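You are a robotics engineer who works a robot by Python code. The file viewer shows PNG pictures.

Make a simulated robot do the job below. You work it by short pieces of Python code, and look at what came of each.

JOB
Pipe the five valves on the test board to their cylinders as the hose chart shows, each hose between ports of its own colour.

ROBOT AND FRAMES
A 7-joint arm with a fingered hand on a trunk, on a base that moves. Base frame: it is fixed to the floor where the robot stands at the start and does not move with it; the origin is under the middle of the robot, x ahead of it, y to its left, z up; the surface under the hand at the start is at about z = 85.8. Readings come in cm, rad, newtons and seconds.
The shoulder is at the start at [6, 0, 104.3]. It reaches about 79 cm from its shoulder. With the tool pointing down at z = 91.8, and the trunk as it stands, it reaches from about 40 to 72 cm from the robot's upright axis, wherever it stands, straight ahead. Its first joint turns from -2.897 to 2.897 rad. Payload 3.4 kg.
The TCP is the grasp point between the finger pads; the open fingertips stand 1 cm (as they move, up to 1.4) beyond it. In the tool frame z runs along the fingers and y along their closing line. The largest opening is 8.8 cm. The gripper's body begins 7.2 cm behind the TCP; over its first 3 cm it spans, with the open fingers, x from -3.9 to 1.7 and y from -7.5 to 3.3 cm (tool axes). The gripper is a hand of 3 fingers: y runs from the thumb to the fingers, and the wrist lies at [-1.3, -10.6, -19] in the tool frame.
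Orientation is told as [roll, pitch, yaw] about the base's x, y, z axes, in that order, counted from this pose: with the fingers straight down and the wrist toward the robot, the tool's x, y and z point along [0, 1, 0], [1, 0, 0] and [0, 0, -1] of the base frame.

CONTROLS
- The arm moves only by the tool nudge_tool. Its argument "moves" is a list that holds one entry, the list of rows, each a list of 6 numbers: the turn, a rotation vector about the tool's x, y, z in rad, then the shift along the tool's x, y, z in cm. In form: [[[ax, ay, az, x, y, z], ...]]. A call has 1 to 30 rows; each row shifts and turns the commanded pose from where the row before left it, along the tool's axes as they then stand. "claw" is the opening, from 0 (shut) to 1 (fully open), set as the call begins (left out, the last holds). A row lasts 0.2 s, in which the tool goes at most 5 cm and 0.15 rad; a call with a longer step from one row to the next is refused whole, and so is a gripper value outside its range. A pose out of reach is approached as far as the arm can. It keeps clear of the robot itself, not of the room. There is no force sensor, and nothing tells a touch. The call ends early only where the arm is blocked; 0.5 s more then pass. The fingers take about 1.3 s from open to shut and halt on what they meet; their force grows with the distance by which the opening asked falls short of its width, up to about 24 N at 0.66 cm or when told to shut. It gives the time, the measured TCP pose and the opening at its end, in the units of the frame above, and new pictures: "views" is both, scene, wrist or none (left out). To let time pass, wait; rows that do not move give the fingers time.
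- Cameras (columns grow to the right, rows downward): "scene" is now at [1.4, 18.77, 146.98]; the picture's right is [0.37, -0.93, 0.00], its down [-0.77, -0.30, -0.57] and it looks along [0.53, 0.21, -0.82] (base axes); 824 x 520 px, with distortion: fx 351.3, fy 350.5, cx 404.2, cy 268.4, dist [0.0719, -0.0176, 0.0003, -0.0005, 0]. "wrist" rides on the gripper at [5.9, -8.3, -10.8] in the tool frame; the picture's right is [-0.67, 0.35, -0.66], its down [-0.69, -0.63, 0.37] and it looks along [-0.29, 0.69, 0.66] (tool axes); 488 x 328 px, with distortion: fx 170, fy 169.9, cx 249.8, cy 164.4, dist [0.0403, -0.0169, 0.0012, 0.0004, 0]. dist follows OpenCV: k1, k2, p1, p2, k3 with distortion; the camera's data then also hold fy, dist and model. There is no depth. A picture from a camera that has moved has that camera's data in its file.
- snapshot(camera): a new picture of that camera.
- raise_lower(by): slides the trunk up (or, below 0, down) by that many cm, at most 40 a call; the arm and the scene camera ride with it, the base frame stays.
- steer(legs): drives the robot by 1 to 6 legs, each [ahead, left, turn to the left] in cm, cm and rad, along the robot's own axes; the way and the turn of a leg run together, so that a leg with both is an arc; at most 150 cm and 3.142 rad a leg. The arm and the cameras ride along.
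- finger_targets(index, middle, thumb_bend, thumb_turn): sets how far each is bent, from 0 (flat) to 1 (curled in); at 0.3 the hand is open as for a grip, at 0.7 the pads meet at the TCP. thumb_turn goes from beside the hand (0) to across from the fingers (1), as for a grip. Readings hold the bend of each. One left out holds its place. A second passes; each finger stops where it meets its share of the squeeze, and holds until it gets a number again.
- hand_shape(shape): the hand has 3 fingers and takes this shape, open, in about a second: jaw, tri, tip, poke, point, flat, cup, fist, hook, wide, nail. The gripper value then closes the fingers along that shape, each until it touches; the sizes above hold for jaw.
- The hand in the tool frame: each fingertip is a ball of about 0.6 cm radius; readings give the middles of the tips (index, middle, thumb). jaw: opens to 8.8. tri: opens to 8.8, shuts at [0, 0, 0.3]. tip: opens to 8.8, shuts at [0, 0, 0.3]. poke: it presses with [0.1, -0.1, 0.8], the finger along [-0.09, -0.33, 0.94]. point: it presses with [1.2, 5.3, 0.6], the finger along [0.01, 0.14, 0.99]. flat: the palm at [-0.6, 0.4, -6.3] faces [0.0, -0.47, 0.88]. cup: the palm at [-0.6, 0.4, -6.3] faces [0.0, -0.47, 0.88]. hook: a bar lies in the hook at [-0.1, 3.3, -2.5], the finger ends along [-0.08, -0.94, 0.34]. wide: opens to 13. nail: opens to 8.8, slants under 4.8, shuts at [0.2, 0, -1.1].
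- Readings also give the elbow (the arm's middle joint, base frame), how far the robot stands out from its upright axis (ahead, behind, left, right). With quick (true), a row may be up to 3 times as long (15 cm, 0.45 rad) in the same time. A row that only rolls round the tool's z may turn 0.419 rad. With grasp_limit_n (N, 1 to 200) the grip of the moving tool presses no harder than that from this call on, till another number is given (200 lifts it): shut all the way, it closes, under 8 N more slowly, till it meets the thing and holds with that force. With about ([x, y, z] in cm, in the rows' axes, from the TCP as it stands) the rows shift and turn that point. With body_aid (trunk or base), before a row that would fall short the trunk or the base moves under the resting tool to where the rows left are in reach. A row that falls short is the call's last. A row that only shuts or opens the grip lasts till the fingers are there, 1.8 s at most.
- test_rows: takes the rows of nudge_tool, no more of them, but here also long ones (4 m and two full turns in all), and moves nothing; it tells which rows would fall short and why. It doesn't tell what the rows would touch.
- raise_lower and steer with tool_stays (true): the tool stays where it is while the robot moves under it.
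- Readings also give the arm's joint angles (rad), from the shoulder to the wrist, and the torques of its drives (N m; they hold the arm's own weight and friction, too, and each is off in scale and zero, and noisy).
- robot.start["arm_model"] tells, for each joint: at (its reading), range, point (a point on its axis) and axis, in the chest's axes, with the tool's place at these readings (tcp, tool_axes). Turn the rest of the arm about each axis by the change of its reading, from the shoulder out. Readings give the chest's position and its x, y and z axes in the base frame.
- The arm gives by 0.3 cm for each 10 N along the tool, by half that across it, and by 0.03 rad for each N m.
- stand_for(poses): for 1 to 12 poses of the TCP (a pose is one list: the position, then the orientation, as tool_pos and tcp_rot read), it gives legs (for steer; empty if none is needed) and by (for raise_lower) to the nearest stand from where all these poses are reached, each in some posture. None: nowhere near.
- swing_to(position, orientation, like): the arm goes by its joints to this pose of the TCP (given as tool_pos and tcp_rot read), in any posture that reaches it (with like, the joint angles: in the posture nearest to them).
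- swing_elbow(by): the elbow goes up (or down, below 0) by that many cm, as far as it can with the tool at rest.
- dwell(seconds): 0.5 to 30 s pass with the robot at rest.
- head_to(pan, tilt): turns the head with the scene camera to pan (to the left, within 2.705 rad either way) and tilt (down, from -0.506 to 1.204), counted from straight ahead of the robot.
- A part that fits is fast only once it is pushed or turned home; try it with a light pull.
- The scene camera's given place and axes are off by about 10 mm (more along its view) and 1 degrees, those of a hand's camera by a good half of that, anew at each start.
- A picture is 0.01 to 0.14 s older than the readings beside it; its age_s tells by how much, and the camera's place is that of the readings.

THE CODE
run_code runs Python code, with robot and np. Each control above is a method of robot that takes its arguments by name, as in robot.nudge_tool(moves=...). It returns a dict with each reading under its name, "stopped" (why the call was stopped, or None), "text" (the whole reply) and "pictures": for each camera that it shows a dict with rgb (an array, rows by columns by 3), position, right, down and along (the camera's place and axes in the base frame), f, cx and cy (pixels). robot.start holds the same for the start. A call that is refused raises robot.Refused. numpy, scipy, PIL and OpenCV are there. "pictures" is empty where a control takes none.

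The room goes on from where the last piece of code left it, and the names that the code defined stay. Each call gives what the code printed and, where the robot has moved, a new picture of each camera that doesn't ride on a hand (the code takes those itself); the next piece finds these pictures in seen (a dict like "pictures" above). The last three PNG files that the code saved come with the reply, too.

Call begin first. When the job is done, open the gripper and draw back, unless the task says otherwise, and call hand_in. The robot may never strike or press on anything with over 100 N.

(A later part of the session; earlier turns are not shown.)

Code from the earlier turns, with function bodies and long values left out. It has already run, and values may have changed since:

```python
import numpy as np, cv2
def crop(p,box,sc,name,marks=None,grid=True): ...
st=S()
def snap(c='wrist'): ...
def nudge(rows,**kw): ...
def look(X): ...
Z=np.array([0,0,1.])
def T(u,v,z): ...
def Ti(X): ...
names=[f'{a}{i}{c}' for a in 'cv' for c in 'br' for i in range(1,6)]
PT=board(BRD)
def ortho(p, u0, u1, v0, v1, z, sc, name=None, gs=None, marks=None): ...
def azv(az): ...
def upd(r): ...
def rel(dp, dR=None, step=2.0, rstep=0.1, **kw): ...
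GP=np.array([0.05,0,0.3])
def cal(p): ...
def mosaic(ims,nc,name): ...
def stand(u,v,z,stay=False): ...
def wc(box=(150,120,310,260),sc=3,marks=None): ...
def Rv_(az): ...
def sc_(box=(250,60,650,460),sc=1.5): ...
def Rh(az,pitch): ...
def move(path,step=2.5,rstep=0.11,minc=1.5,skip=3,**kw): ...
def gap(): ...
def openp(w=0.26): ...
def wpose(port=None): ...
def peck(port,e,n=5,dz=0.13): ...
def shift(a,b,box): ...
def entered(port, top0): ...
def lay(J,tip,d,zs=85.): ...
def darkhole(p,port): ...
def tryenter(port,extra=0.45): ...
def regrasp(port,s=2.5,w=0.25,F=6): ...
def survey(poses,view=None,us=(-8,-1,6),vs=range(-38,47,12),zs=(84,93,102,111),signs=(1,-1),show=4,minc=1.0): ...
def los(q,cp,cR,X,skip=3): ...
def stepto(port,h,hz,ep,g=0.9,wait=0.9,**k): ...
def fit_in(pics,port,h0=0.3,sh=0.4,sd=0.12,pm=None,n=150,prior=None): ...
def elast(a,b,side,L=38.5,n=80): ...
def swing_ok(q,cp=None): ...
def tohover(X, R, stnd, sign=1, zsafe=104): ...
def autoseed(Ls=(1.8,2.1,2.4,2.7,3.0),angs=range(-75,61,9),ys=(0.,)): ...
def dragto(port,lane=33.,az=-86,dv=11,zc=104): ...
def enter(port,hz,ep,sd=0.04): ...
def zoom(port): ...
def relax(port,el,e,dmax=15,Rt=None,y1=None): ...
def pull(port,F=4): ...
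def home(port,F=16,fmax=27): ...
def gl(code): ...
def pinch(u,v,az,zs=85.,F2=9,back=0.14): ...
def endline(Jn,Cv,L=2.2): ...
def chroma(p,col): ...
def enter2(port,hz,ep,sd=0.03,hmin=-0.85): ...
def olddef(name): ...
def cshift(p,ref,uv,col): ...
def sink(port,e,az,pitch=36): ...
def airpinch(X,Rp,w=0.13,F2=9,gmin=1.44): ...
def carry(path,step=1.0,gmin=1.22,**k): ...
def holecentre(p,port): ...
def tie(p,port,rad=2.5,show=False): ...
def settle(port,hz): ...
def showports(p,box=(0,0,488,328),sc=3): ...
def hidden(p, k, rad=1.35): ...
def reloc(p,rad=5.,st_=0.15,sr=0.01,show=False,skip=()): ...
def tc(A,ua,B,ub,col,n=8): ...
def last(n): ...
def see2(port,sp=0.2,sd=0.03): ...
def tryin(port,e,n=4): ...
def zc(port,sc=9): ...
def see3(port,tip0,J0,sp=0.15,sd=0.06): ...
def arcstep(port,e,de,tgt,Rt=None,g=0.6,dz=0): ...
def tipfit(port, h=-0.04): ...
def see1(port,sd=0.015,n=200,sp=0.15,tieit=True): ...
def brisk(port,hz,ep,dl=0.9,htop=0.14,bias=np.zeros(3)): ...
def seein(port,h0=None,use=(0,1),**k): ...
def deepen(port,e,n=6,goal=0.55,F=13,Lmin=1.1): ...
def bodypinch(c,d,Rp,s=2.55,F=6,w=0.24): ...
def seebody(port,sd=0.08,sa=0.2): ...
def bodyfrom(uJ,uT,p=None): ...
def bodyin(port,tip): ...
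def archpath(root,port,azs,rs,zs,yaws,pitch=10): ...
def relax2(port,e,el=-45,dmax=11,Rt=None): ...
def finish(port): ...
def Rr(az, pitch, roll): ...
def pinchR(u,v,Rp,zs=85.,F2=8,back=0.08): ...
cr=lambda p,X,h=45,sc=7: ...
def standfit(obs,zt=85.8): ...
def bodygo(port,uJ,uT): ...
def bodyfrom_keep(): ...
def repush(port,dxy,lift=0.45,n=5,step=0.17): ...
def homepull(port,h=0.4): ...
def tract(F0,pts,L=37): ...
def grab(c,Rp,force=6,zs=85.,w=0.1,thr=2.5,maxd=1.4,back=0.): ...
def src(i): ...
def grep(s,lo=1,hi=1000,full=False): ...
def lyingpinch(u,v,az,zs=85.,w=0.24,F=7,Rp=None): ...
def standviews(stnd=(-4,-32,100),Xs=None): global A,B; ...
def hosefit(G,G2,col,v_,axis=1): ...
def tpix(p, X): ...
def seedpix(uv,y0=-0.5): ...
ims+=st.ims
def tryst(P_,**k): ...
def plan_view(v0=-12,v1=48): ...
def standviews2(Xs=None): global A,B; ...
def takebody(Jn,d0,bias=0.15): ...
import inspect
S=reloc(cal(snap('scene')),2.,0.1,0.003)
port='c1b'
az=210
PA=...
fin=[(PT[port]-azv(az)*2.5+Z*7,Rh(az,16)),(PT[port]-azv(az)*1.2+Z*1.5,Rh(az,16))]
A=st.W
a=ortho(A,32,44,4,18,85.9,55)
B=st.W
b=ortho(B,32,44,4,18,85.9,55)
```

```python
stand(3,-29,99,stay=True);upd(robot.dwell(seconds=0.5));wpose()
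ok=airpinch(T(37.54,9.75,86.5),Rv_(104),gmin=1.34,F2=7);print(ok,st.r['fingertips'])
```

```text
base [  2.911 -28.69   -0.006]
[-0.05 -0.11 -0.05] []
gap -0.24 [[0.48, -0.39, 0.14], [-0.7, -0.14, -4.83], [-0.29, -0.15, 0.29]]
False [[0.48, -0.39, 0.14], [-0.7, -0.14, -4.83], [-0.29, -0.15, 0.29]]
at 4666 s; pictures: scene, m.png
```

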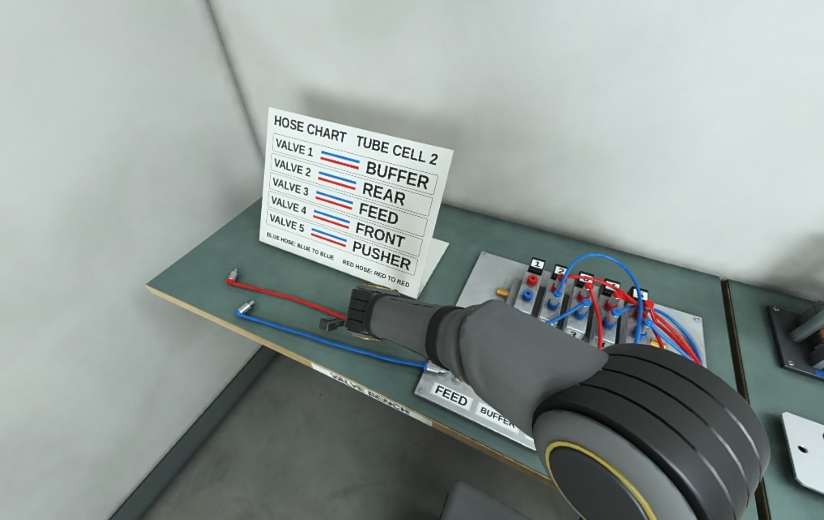

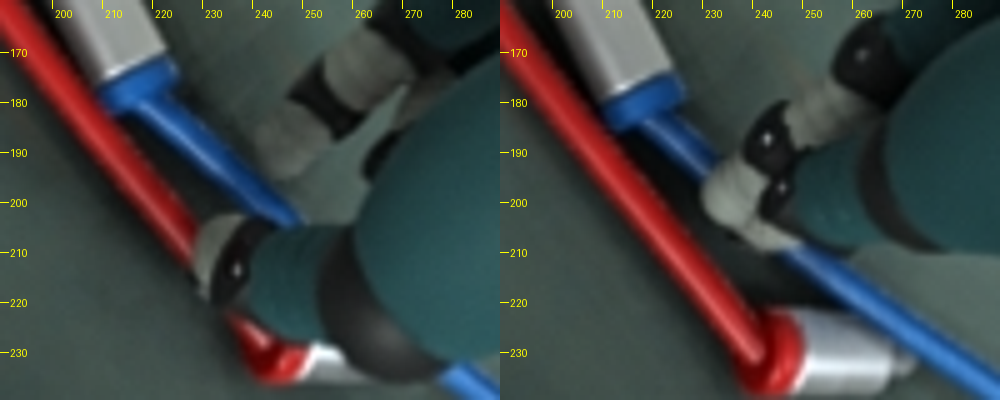

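```python
nudge([[0]*6]*3,claw=0.16,grasp_limit_n=200);upd(robot.dwell(seconds=0.8));print(st.r['fingertips'],gap());rel(Z*2.5,step=0.8)
if gap()<2:
    upd(robot.finger_targets(index=0.95,thumb_bend=0.3));upd(robot.hand_shape(shape='tip'));openp(0.16);print(st.r['fingertips'],gap())
move([(T(40.5,3.0,92),Rv_(98))],minc=-1);upd(robot.dwell(seconds=0.5));wpose();B=st.W;b=ortho(B,32,44,4,18,86.2,55)
move([(T(36.5,7.5,90),Rv_(98))],minc=-1);upd(robot.dwell(seconds=0.5));wpose();A=st.W;a=ortho(A,32,44,4,18,86.2,55)
mosaic([a,b],2,'m.png');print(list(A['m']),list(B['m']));last('wpose');last('vfine')
```

```text
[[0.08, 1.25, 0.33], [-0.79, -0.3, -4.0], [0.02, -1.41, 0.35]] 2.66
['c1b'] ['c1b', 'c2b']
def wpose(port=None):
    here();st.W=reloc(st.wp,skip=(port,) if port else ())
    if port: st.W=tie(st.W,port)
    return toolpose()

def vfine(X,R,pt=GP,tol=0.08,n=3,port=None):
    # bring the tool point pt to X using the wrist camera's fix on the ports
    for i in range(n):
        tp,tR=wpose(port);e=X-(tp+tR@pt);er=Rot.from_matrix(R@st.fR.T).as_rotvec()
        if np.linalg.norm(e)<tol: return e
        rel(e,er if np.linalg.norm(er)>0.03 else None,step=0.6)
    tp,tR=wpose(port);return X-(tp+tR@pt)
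at 4675 s; pictures: scene, m.png
```

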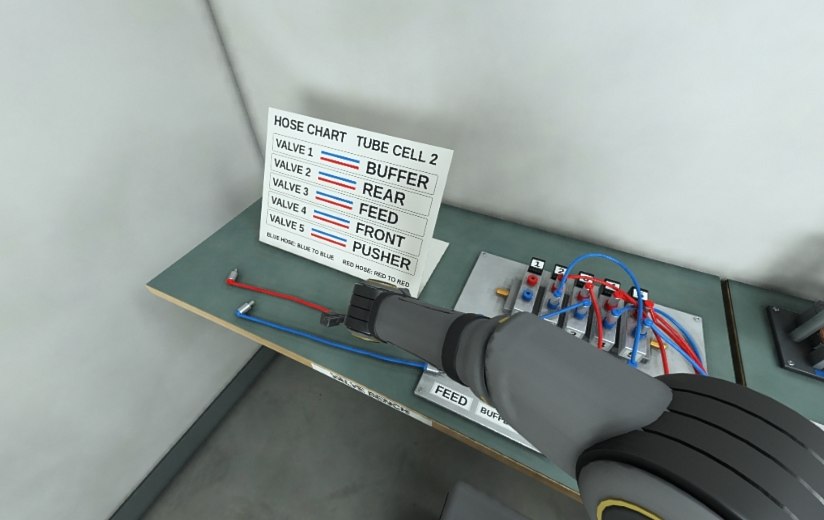

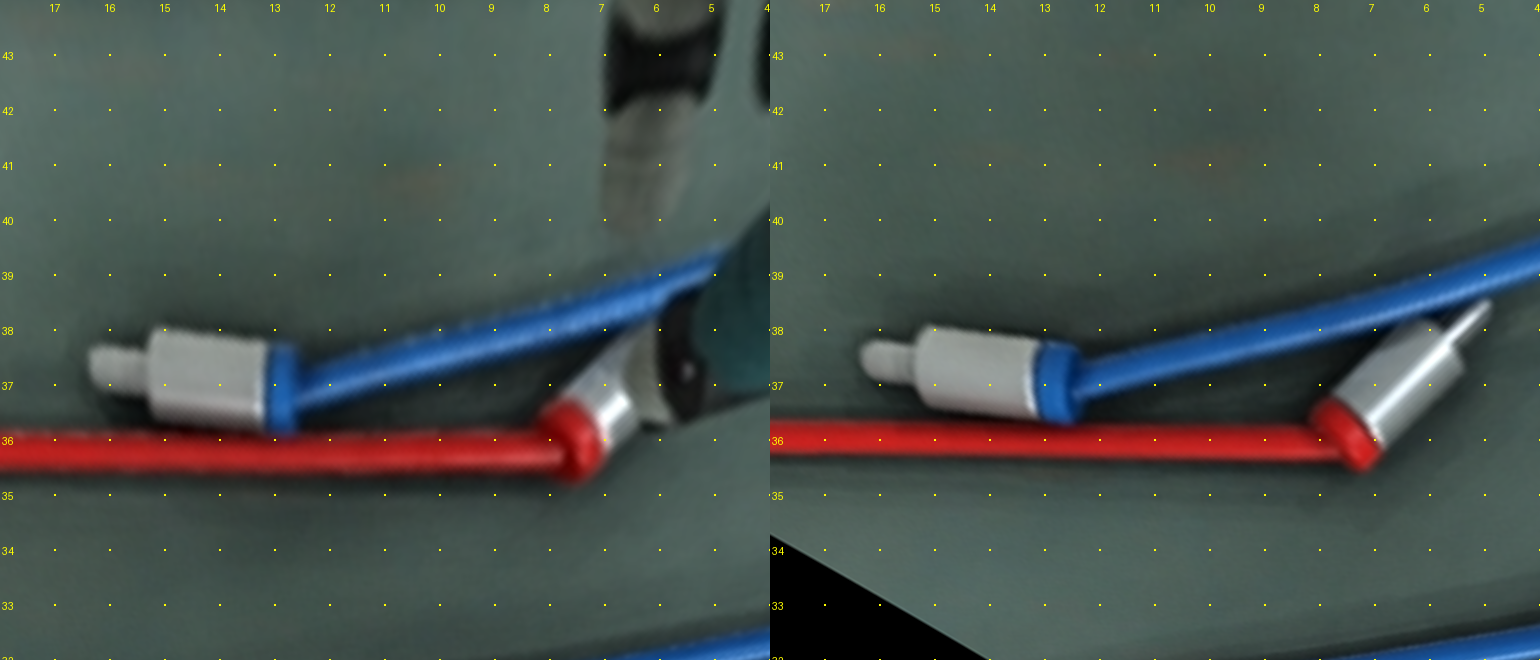

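```python
wpose();print(Ti(st.tp-st.fp).round(2))
ok=airpinch(T(37.93,10.15,85.75),Rv_(106),w=0.11,gmin=1.3,F2=7);print(ok,st.r['fingertips'])
```

```text
[-0.04  0.03 -0.06]
[ 0.05 -0.01 -0.09] []
gap 1.41 [[0.14, 0.44, 0.41], [-0.85, -0.32, -4.67], [0.0, -0.97, 0.42]]
1.41 1.41 1.45
True [[0.14, 0.44, 0.41], [-0.8, -0.23, -4.92], [0.04, -1.01, 0.38]]
at 4686 s; pictures: scene, m.png
```

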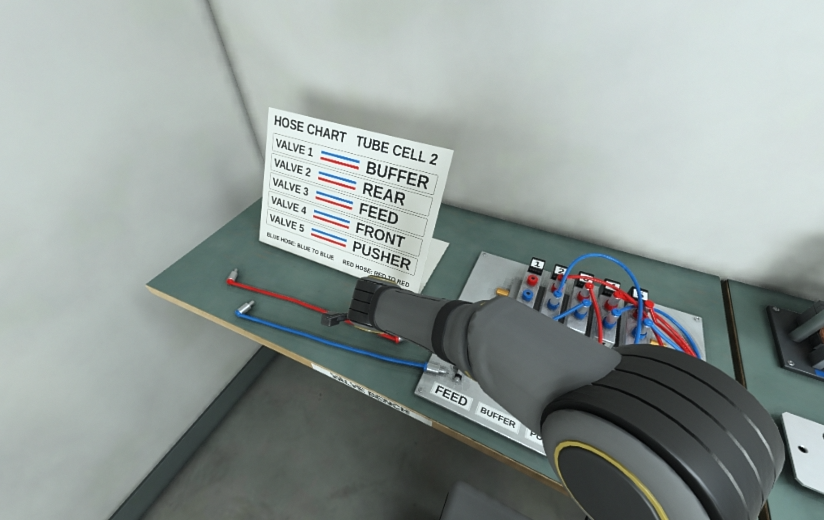

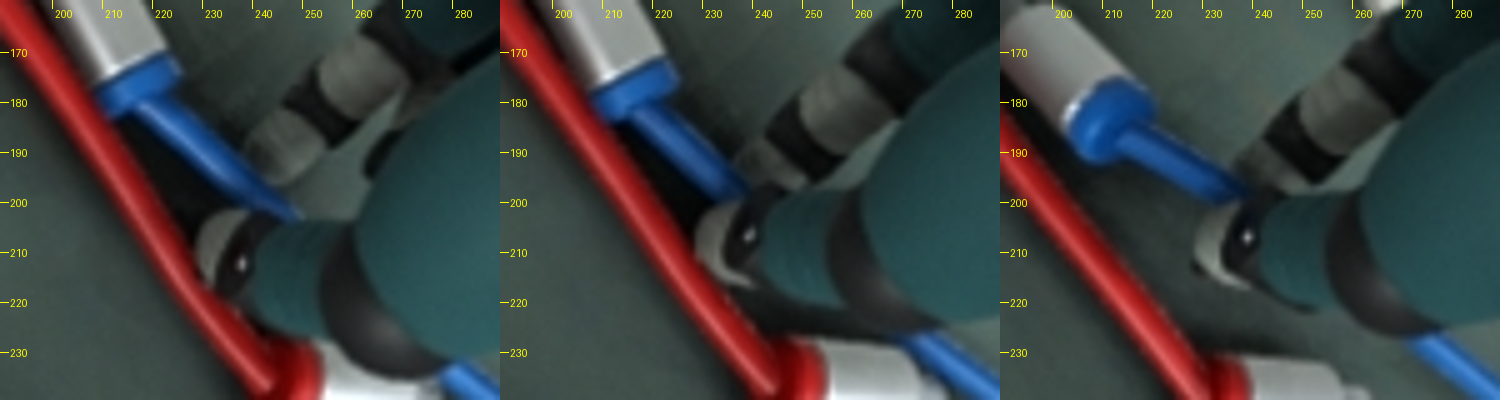

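```python
ims[:]=[];look(T(46,-6,96))
PA=[(T(39,7.5,92),Rv_(108)),(T(42,3,100),Rh(112,8)),(T(47,-1,108),Rh(115,10)),(T(54,-3,113),Rh(135,10)),(T(54,-3,110),Rh(165,12)),(T(50.5,-3,104),Rh(195,14))]
ok=carry(PA[:2],step=1.0,minc=0.2,gmin=1.25);upd(robot.dwell(seconds=0.6));ims.append(wc((170,140,310,260),4.4));ims.append(sc_((280,120,600,400),1.9));print(st.r['fingertips'])
mosaic(ims,2,'m.png')
```

```text
1.45 1.45 
[[0.14, 0.44, 0.41], [-0.8, -0.23, -4.92], [0.04, -1.01, 0.38]]
at 4694 s; pictures: scene, m.png
```

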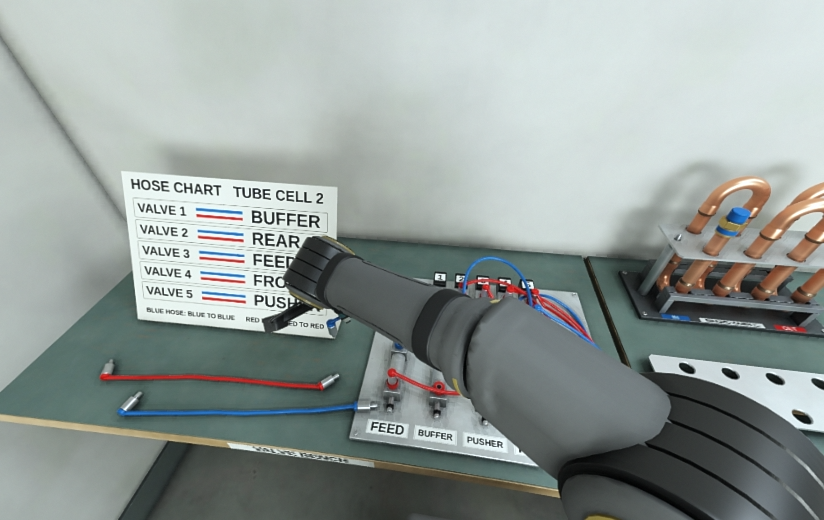

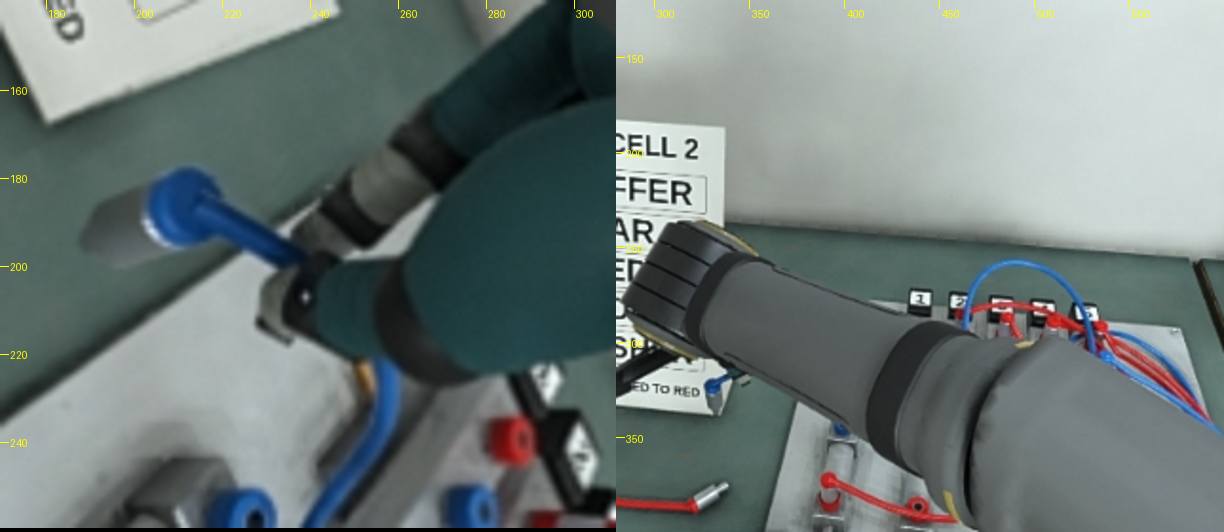

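```python
ims[:]=[]
ok=carry([(T(43,2,108),Rh(114,10)),(T(46,-1,116),Rh(116,12)),(T(52,-2,117),Rh(120,14))],step=1.0,minc=0.2,gmin=1.25);upd(robot.dwell(seconds=0.6));ims.append(wc((60,90,400,328),2.6));ims.append(sc_((280,120,600,400),2.2));print(st.r['fingertips'])
mosaic(ims,2,'m.png')
```

```text
1.45 1.45 1.45 
[[0.14, 0.44, 0.41], [-0.8, -0.23, -4.92], [0.04, -1.01, 0.38]]
at 4704 s; pictures: scene, m.png
```

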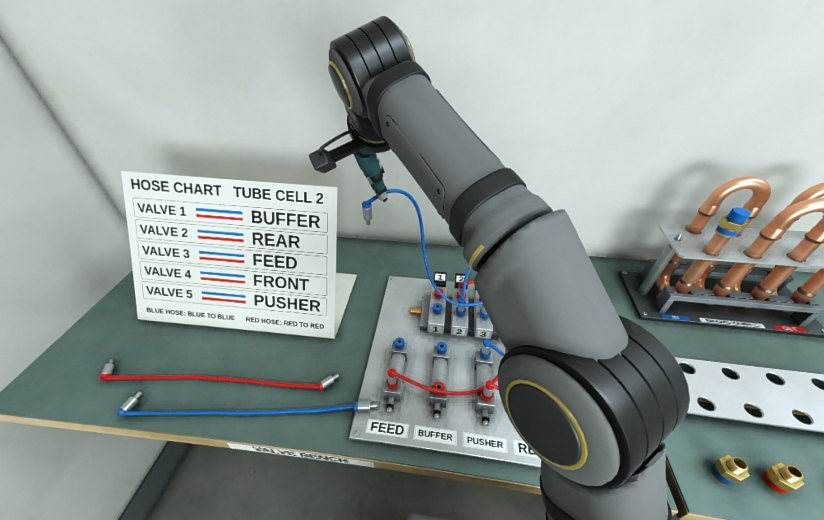

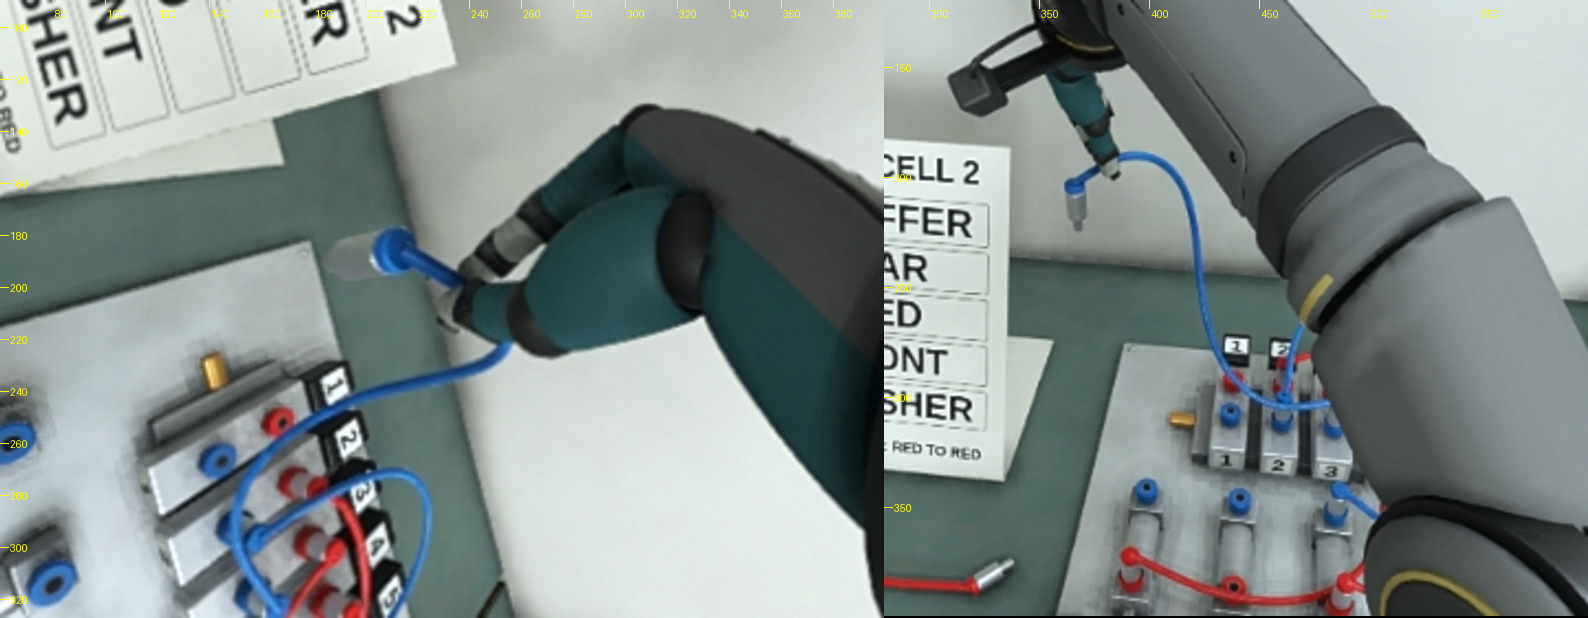

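```python
ims[:]=[]
PA=[(T(55,-7,122),Rh(118,10)),(T(59,-10,123.5),Rh(120,10)),(T(64,-10,121),Rh(125,10)),(T(64,-6,114),Rh(150,10)),(T(59,-3,108),Rh(180,12)),(T(52,-3,103),Rh(200,14))]
o=tryst(PA+fin,us=(3,6),vs=(-38,-29,-22),zs=(99,106,111),show=4)
```

```text
1.88 (6, -22, 106) 1 0.5 0.93 (4.6, 'cyl', 3) [ 0.21  0.32  0.4   2.05  0.74  0.93 -2.5 ] 
    1.81 (6, -22, 111) 1 0.41 0.8 (4.6, 'cyl', 3) [ 0.23  0.47  0.43  2.07  0.74  0.8  -2.59] 
    1.78 (6, -29, 106) 1 0.35 0.79 (4.6, 'cyl', 3) [ 0.17  0.41  0.58  1.97  0.67  0.79 -2.3 ] 
    1.71 (3, -22, 111) 1 0.53 0.81 (4.6, 'cyl', 3) [ 0.32  0.58  0.54  1.93  0.58  0.81 -2.47]
at 4704 s; pictures: none, as the robot has not moved
```

```python
ims[:]=[];stand(6,-26,106,stay=True);look(T(54,-10,102));print(gap())
ok=carry(PA[:2],step=0.9,minc=0.2,gmin=1.25);upd(robot.dwell(seconds=0.6));ims.append(wc((60,90,400,328),2.4));ims.append(sc_((280,150,600,430),2.0));print(st.r['fingertips'])
if ok:
    ok=carry(PA[2:3],step=0.9,minc=0.2,gmin=1.25);upd(robot.dwell(seconds=0.6));ims.append(wc((60,90,400,328),2.4));ims.append(sc_((280,150,600,430),2.0));print(st.r['fingertips'])
mosaic(ims,2,'m.png')
```

```text
base [  6.212 -26.397   0.001]
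1.45
1.45 1.45 
[[0.14, 0.44, 0.41], [-0.8, -0.23, -4.92], [0.04, -1.01, 0.38]]
1.45 
[[0.14, 0.44, 0.41], [-0.8, -0.23, -4.92], [0.04, -1.01, 0.38]]
at 4718 s; pictures: scene, m.png
```

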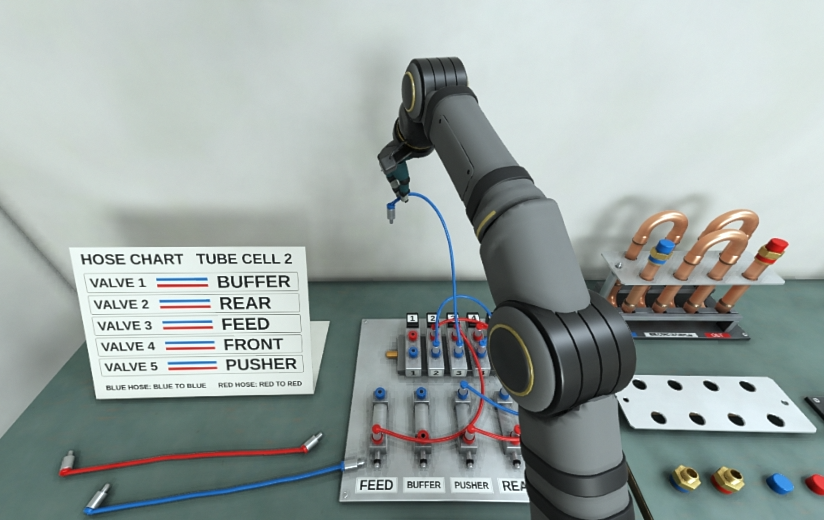

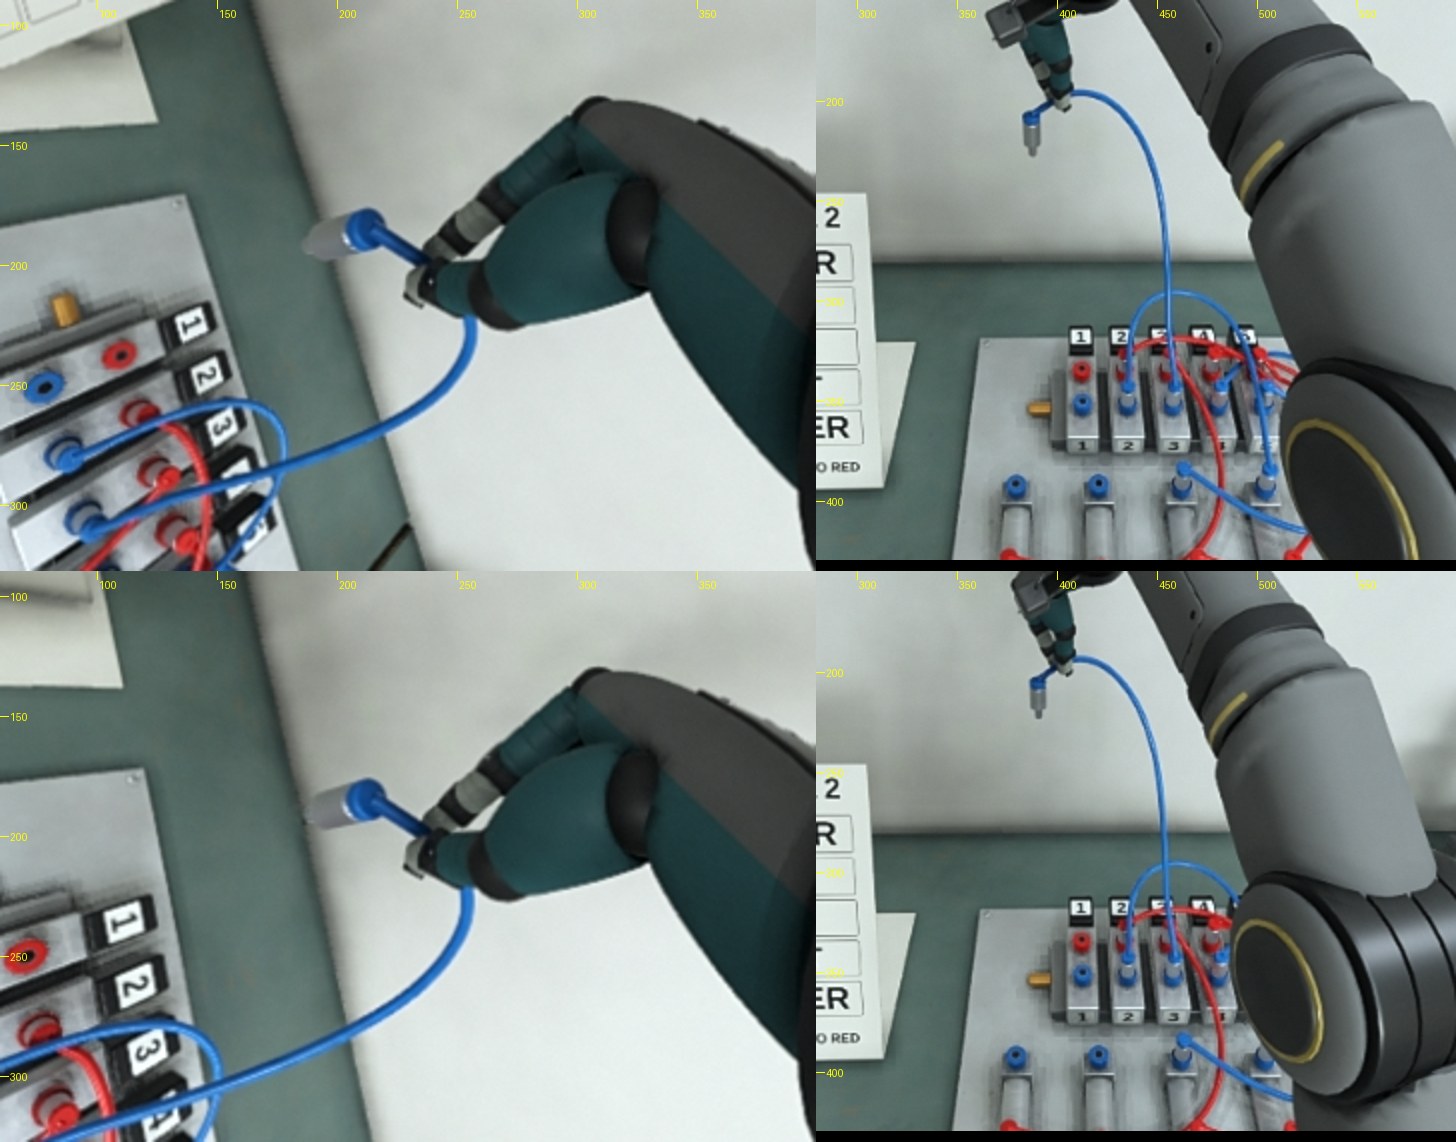

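```python
ims[:]=[]
ok=carry(PA[3:5],step=1.0,minc=0.2,gmin=1.25);upd(robot.dwell(seconds=0.6));ims.append(wc((60,90,400,328),2.4));ims.append(sc_((280,150,600,430),2.0));print(st.r['fingertips'])
if ok:
    ok=carry(PA[5:],step=0.9,minc=0.2,gmin=1.25);upd(robot.dwell(seconds=0.6));ims.append(wc((60,90,400,328),2.4));ims.append(sc_((280,150,600,430),2.0));print(st.r['fingertips'])
mosaic(ims,2,'m.png')
```

```text
1.45 1.45 
[[0.14, 0.44, 0.41], [-0.8, -0.23, -4.92], [0.04, -1.01, 0.38]]
1.41 
[[0.14, 0.44, 0.41], [-0.8, -0.23, -4.92], [0.15, -0.97, 0.41]]
at 4730 s; pictures: scene, m.png
```

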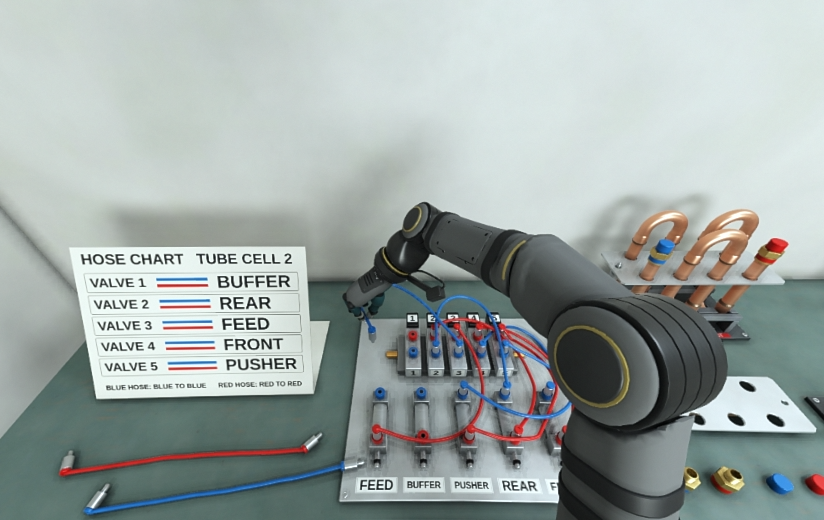

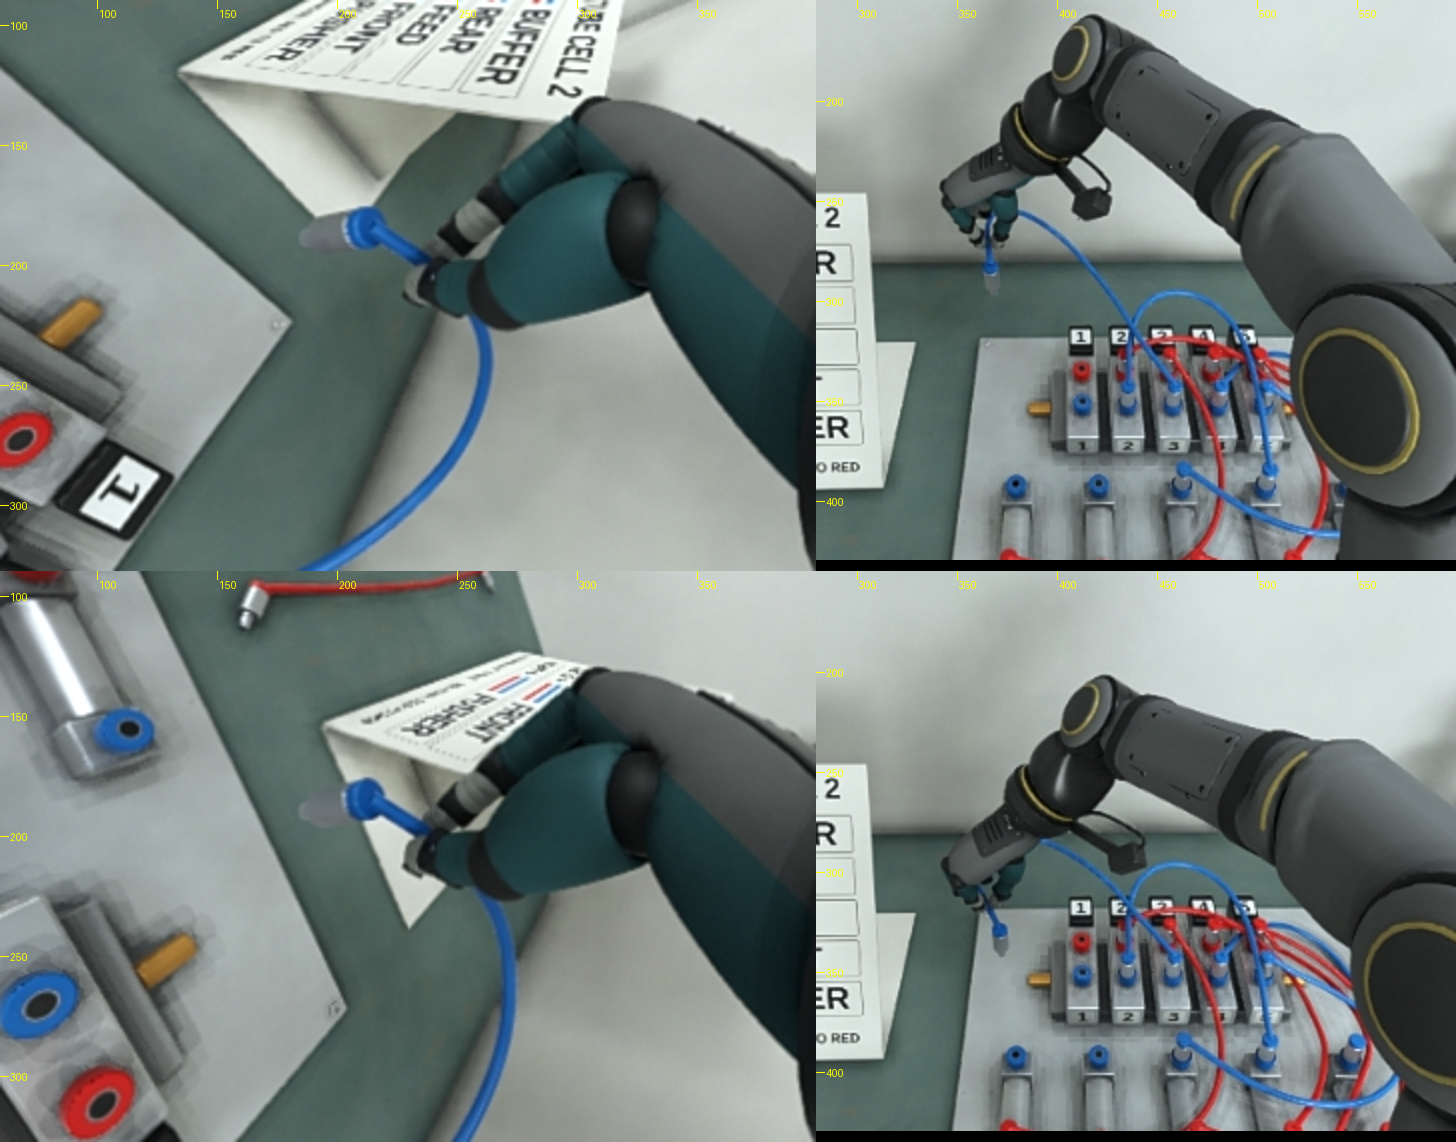

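```python
ims[:]=[];az=205
ok=carry([(PT[port]-azv(az)*2.6+Z*7.6,Rh(az,14))],step=0.8,minc=0.2,gmin=1.15);upd(robot.dwell(seconds=0.8));ims.append(sc_((320,270,500,450),3));ims.append(wc((100,90,400,328),2.1))
st.tb.pop(port,None);st.held=True;st.Lp=None;wpose(port);print(holecentre(st.W,port),list(st.W['m']),st.r['fingertips'],st.q.round(2));ims.append(crop(st.W,(160,160,250,230),8,None))
mosaic(ims,3,'m.png')
for n in ['see1','see2','stepto','enter2','settle','relax2','deepen']: last(n)
```

```text
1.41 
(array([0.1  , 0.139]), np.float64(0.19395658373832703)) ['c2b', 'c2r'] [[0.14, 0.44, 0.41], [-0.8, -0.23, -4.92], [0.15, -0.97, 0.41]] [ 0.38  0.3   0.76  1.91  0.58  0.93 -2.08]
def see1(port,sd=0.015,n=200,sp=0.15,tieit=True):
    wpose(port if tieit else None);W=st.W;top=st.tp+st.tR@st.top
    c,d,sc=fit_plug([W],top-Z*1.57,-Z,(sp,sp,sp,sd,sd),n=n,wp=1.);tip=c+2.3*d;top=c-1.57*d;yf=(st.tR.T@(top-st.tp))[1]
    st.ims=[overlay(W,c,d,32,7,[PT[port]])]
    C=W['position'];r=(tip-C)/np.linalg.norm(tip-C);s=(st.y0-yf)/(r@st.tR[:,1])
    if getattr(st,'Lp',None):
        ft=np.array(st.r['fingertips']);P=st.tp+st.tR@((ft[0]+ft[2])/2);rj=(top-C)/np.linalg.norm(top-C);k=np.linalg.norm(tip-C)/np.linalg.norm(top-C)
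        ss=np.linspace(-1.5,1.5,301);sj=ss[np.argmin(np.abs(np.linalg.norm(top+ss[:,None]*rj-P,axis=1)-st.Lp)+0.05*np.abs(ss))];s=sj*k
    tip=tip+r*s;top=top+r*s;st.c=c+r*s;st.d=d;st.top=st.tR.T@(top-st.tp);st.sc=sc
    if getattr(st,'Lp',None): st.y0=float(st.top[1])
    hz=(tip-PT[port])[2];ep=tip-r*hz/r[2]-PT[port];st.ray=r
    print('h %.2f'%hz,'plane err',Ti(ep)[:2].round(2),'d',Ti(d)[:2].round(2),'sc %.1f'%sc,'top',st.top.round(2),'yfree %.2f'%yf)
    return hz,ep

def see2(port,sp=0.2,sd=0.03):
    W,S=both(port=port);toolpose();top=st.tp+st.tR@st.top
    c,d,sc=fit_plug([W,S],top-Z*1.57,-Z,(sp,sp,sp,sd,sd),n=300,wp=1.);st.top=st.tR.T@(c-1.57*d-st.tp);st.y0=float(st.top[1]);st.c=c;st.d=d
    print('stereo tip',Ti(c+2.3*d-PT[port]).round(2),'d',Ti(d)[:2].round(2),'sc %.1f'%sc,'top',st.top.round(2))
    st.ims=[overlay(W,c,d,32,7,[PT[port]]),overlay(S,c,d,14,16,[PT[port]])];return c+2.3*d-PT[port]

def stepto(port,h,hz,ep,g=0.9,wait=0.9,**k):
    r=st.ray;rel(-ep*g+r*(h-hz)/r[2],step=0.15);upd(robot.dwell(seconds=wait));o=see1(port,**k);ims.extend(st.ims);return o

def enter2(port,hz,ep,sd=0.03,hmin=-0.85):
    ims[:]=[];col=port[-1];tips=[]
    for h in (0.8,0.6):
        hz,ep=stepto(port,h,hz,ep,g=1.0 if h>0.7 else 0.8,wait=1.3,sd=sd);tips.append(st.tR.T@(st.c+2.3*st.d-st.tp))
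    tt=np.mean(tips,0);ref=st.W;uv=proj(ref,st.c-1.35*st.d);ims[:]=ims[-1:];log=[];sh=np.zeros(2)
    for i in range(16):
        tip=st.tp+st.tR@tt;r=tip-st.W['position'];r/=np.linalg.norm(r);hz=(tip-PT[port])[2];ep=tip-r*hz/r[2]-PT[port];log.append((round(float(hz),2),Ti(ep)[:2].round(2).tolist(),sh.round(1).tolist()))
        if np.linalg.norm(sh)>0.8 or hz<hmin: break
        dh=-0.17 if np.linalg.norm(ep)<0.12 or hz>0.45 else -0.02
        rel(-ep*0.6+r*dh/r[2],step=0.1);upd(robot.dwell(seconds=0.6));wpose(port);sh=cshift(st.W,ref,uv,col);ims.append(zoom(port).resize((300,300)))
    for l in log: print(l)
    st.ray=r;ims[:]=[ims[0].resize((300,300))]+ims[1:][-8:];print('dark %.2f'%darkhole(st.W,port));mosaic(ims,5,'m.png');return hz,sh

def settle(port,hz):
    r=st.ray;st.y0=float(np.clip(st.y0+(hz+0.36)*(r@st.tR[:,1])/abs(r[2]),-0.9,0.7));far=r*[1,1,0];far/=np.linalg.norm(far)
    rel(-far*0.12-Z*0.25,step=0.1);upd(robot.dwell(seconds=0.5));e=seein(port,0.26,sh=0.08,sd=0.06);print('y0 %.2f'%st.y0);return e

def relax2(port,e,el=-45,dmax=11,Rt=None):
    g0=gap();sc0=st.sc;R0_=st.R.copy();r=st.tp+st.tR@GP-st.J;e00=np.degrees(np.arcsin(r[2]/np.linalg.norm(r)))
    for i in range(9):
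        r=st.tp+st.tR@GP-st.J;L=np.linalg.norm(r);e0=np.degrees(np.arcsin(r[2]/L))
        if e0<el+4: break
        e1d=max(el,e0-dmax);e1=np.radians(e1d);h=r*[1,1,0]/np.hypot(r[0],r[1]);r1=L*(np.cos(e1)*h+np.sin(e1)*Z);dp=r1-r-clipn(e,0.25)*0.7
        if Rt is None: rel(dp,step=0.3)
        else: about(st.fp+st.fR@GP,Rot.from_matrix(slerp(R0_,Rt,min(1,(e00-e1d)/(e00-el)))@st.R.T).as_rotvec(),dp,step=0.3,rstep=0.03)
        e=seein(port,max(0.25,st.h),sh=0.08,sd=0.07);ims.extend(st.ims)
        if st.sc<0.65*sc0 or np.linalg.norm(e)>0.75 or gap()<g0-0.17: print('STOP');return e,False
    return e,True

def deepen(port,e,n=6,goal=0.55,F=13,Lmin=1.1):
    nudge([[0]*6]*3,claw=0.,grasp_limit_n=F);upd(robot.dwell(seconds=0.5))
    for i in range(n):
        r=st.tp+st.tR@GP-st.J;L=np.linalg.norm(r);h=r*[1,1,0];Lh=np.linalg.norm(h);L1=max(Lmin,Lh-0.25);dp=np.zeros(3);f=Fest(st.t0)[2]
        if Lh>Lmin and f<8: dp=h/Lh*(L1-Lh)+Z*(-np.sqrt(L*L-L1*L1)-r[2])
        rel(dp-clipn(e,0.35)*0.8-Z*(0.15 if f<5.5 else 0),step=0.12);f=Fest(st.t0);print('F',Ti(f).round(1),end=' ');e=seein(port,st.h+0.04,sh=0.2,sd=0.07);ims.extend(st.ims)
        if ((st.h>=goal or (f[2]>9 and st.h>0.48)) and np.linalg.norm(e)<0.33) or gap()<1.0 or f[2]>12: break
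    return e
at 4734 s; pictures: scene, m.png
```

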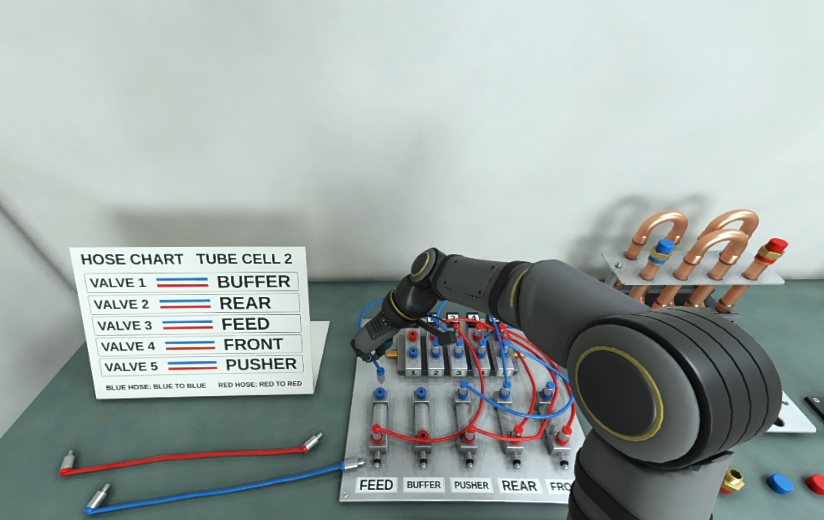

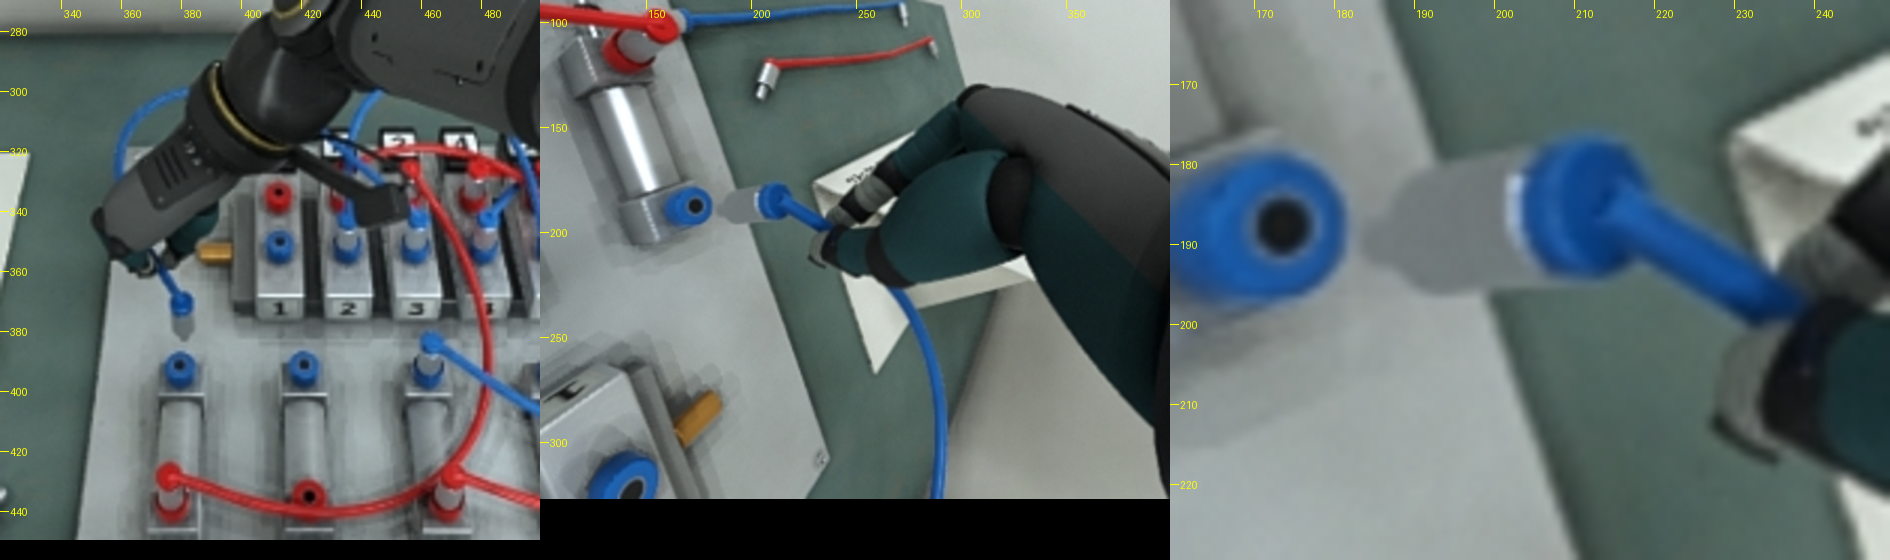

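```python
ims[:]=[];wpose(port);c,s=holecentre(st.W,port);print(c,s);st.tb[port]=c;wpose(port);seedpix((213.3,184.8),-0.5);hz,ep=see1(port,sd=0.03);ims+=st.ims
e=see2(port,0.25,0.03);ims+=st.ims
hz,ep=see1(port,sd=0.03);hz,ep=stepto(port,1.8,hz,ep,g=1.0,wait=1.0,sd=0.03)
e=see2(port,0.25,0.03);ims+=st.ims;mosaic(ims,3,'m.png');print(holecentre(st.W,port))
```

```text
[0.104 0.138] 0.1947186291217804
seed [ 2.57 -0.5   0.75]
h 2.27 plane err [0.71 1.17] d [-0.01 -0.02] sc 4.6 top [ 2.54 -0.5   0.71] yfree -0.50
stereo tip [ 0.32 -0.42  2.53] d [-0.02 -0.01] sc 5.4 top [ 2.57 -0.65  0.48]
h 2.55 plane err [0.72 1.16] d [-0.01 -0.02] sc 4.6 top [ 2.58 -0.65  0.42] yfree -0.55
h 1.84 plane err [ 0.05 -0.22] d [-0.   -0.03] sc 5.5 top [ 2.6  -0.65  0.47] yfree -0.61
stereo tip [-0.23 -1.31  1.78] d [-0.01 -0.03] sc 5.7 top [ 2.57 -0.63  0.55]
(array([ 0.541, -0.009]), np.float64(0.16000273823738098))
at 4737 s; pictures: scene, m.png
```

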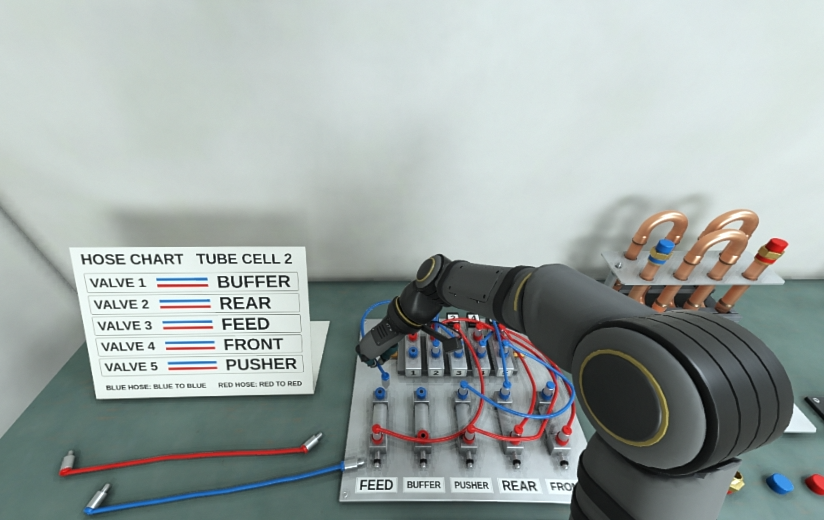

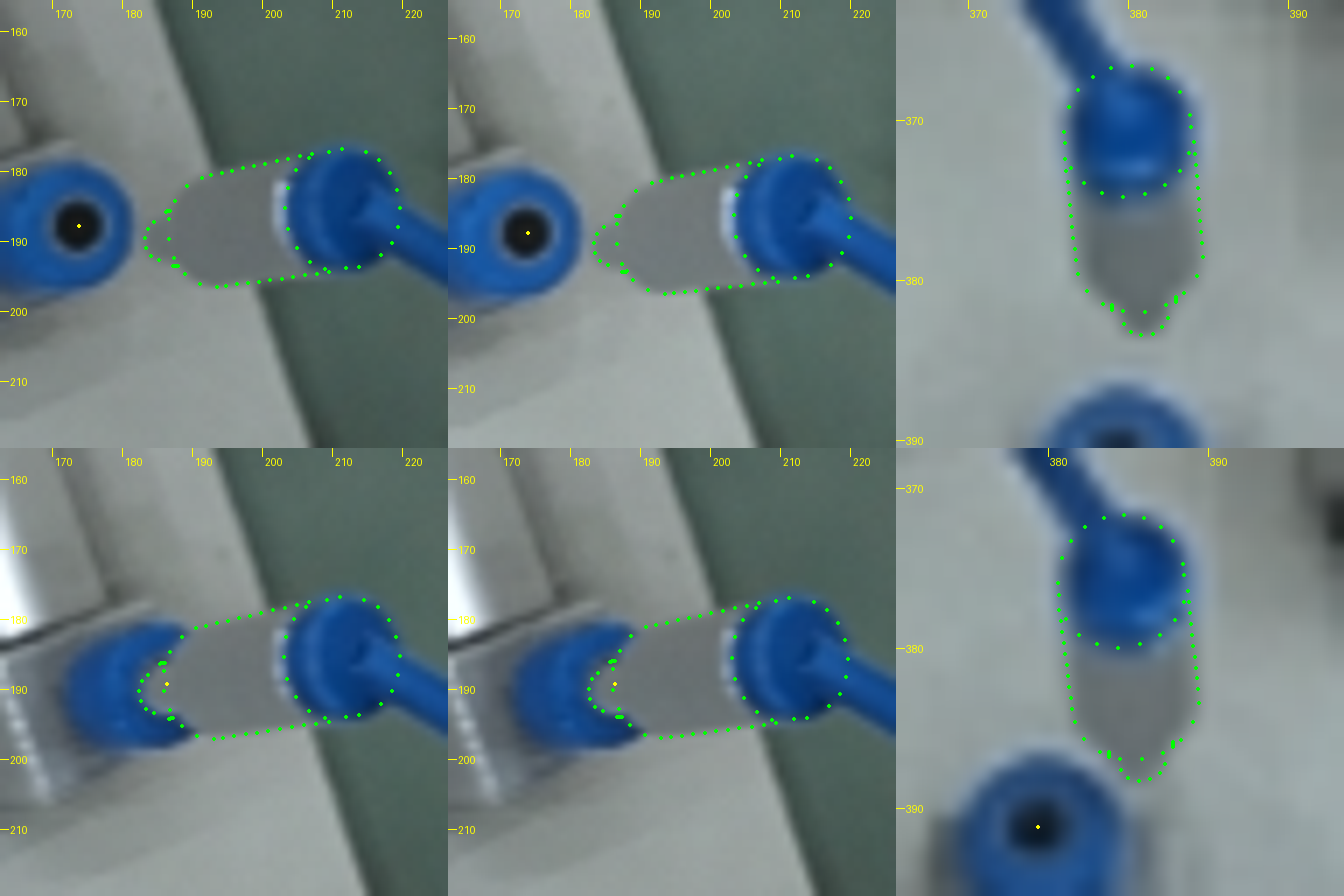

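```python
hz,ep=see1(port,sd=0.03);hz,ep=stepto(port,1.0,hz,ep,g=1.0,wait=1.0,sd=0.03);see2(port,0.2,0.03);hz,ep=see1(port,sd=0.03)
hz,sh=enter2(port,hz,ep,hmin=-0.9);ims0=list(ims);e=settle(port,hz);mosaic(ims0+[zc(port,7.5)]+st.ims+[sc_((360,360,410,410),8)],5,'m.png');st.held=False;seein(port,0.15,sh=0.2,sd=0.06);st.held=True
ft=np.array(st.r['fingertips']);print(np.linalg.norm(st.top-(ft[0]+ft[2])/2))
```

```text
h 1.84 plane err [ 0.04 -0.22] d [-0.   -0.04] sc 5.6 top [ 2.58 -0.63  0.49] yfree -0.56
h 0.91 plane err [0.06 0.06] d [ 0.   -0.01] sc 5.7 top [ 2.56 -0.63  0.54] yfree -0.60
stereo tip [-0.1  -0.51  0.91] d [-0.01 -0.  ] sc 6.0 top [ 2.55 -0.65  0.54]
h 0.97 plane err [0.06 0.06] d [ 0.   -0.01] sc 5.8 top [ 2.56 -0.65  0.47] yfree -0.56
h 0.78 plane err [-0.06  0.07] d [-0.02 -0.01] sc 5.7 top [ 2.56 -0.65  0.5 ] yfree -0.60
h 0.61 plane err [0.03 0.05] d [-0.   -0.01] sc 5.7 top [ 2.57 -0.65  0.47] yfree -0.59
(0.59, [0.01, 0.05], [0.0, 0.0])
(0.42, [0.1, -0.02], [0.0, -0.0])
(0.25, [0.04, -0.05], [0.1, -0.0])
(0.04, [-0.05, -0.05], [0.1, 0.0])
(0.1, [-0.08, 0.15], [0.1, 0.0])
(0.01, [0.03, 0.02], [0.1, 0.0])
(-0.21, [-0.05, -0.04], [0.7, -0.2])
(-0.48, [-0.04, -0.04], [1.8, -0.9])
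dark 0.00
depth 0.20 top off [0.05 0.1 ] tool top [ 2.54 -0.62  0.14] pinch-J [1.97 1.6  0.43] gap 1.41 sc 210 dark 0.00
y0 -0.72
depth 0.30 top off [0.05 0.19] tool top [ 2.52 -0.54  0.25] pinch-J [1.96 1.5  0.53] gap 1.41 sc 214 dark 0.00
2.3980767241941128
at 4759 s; pictures: scene, m.png
```

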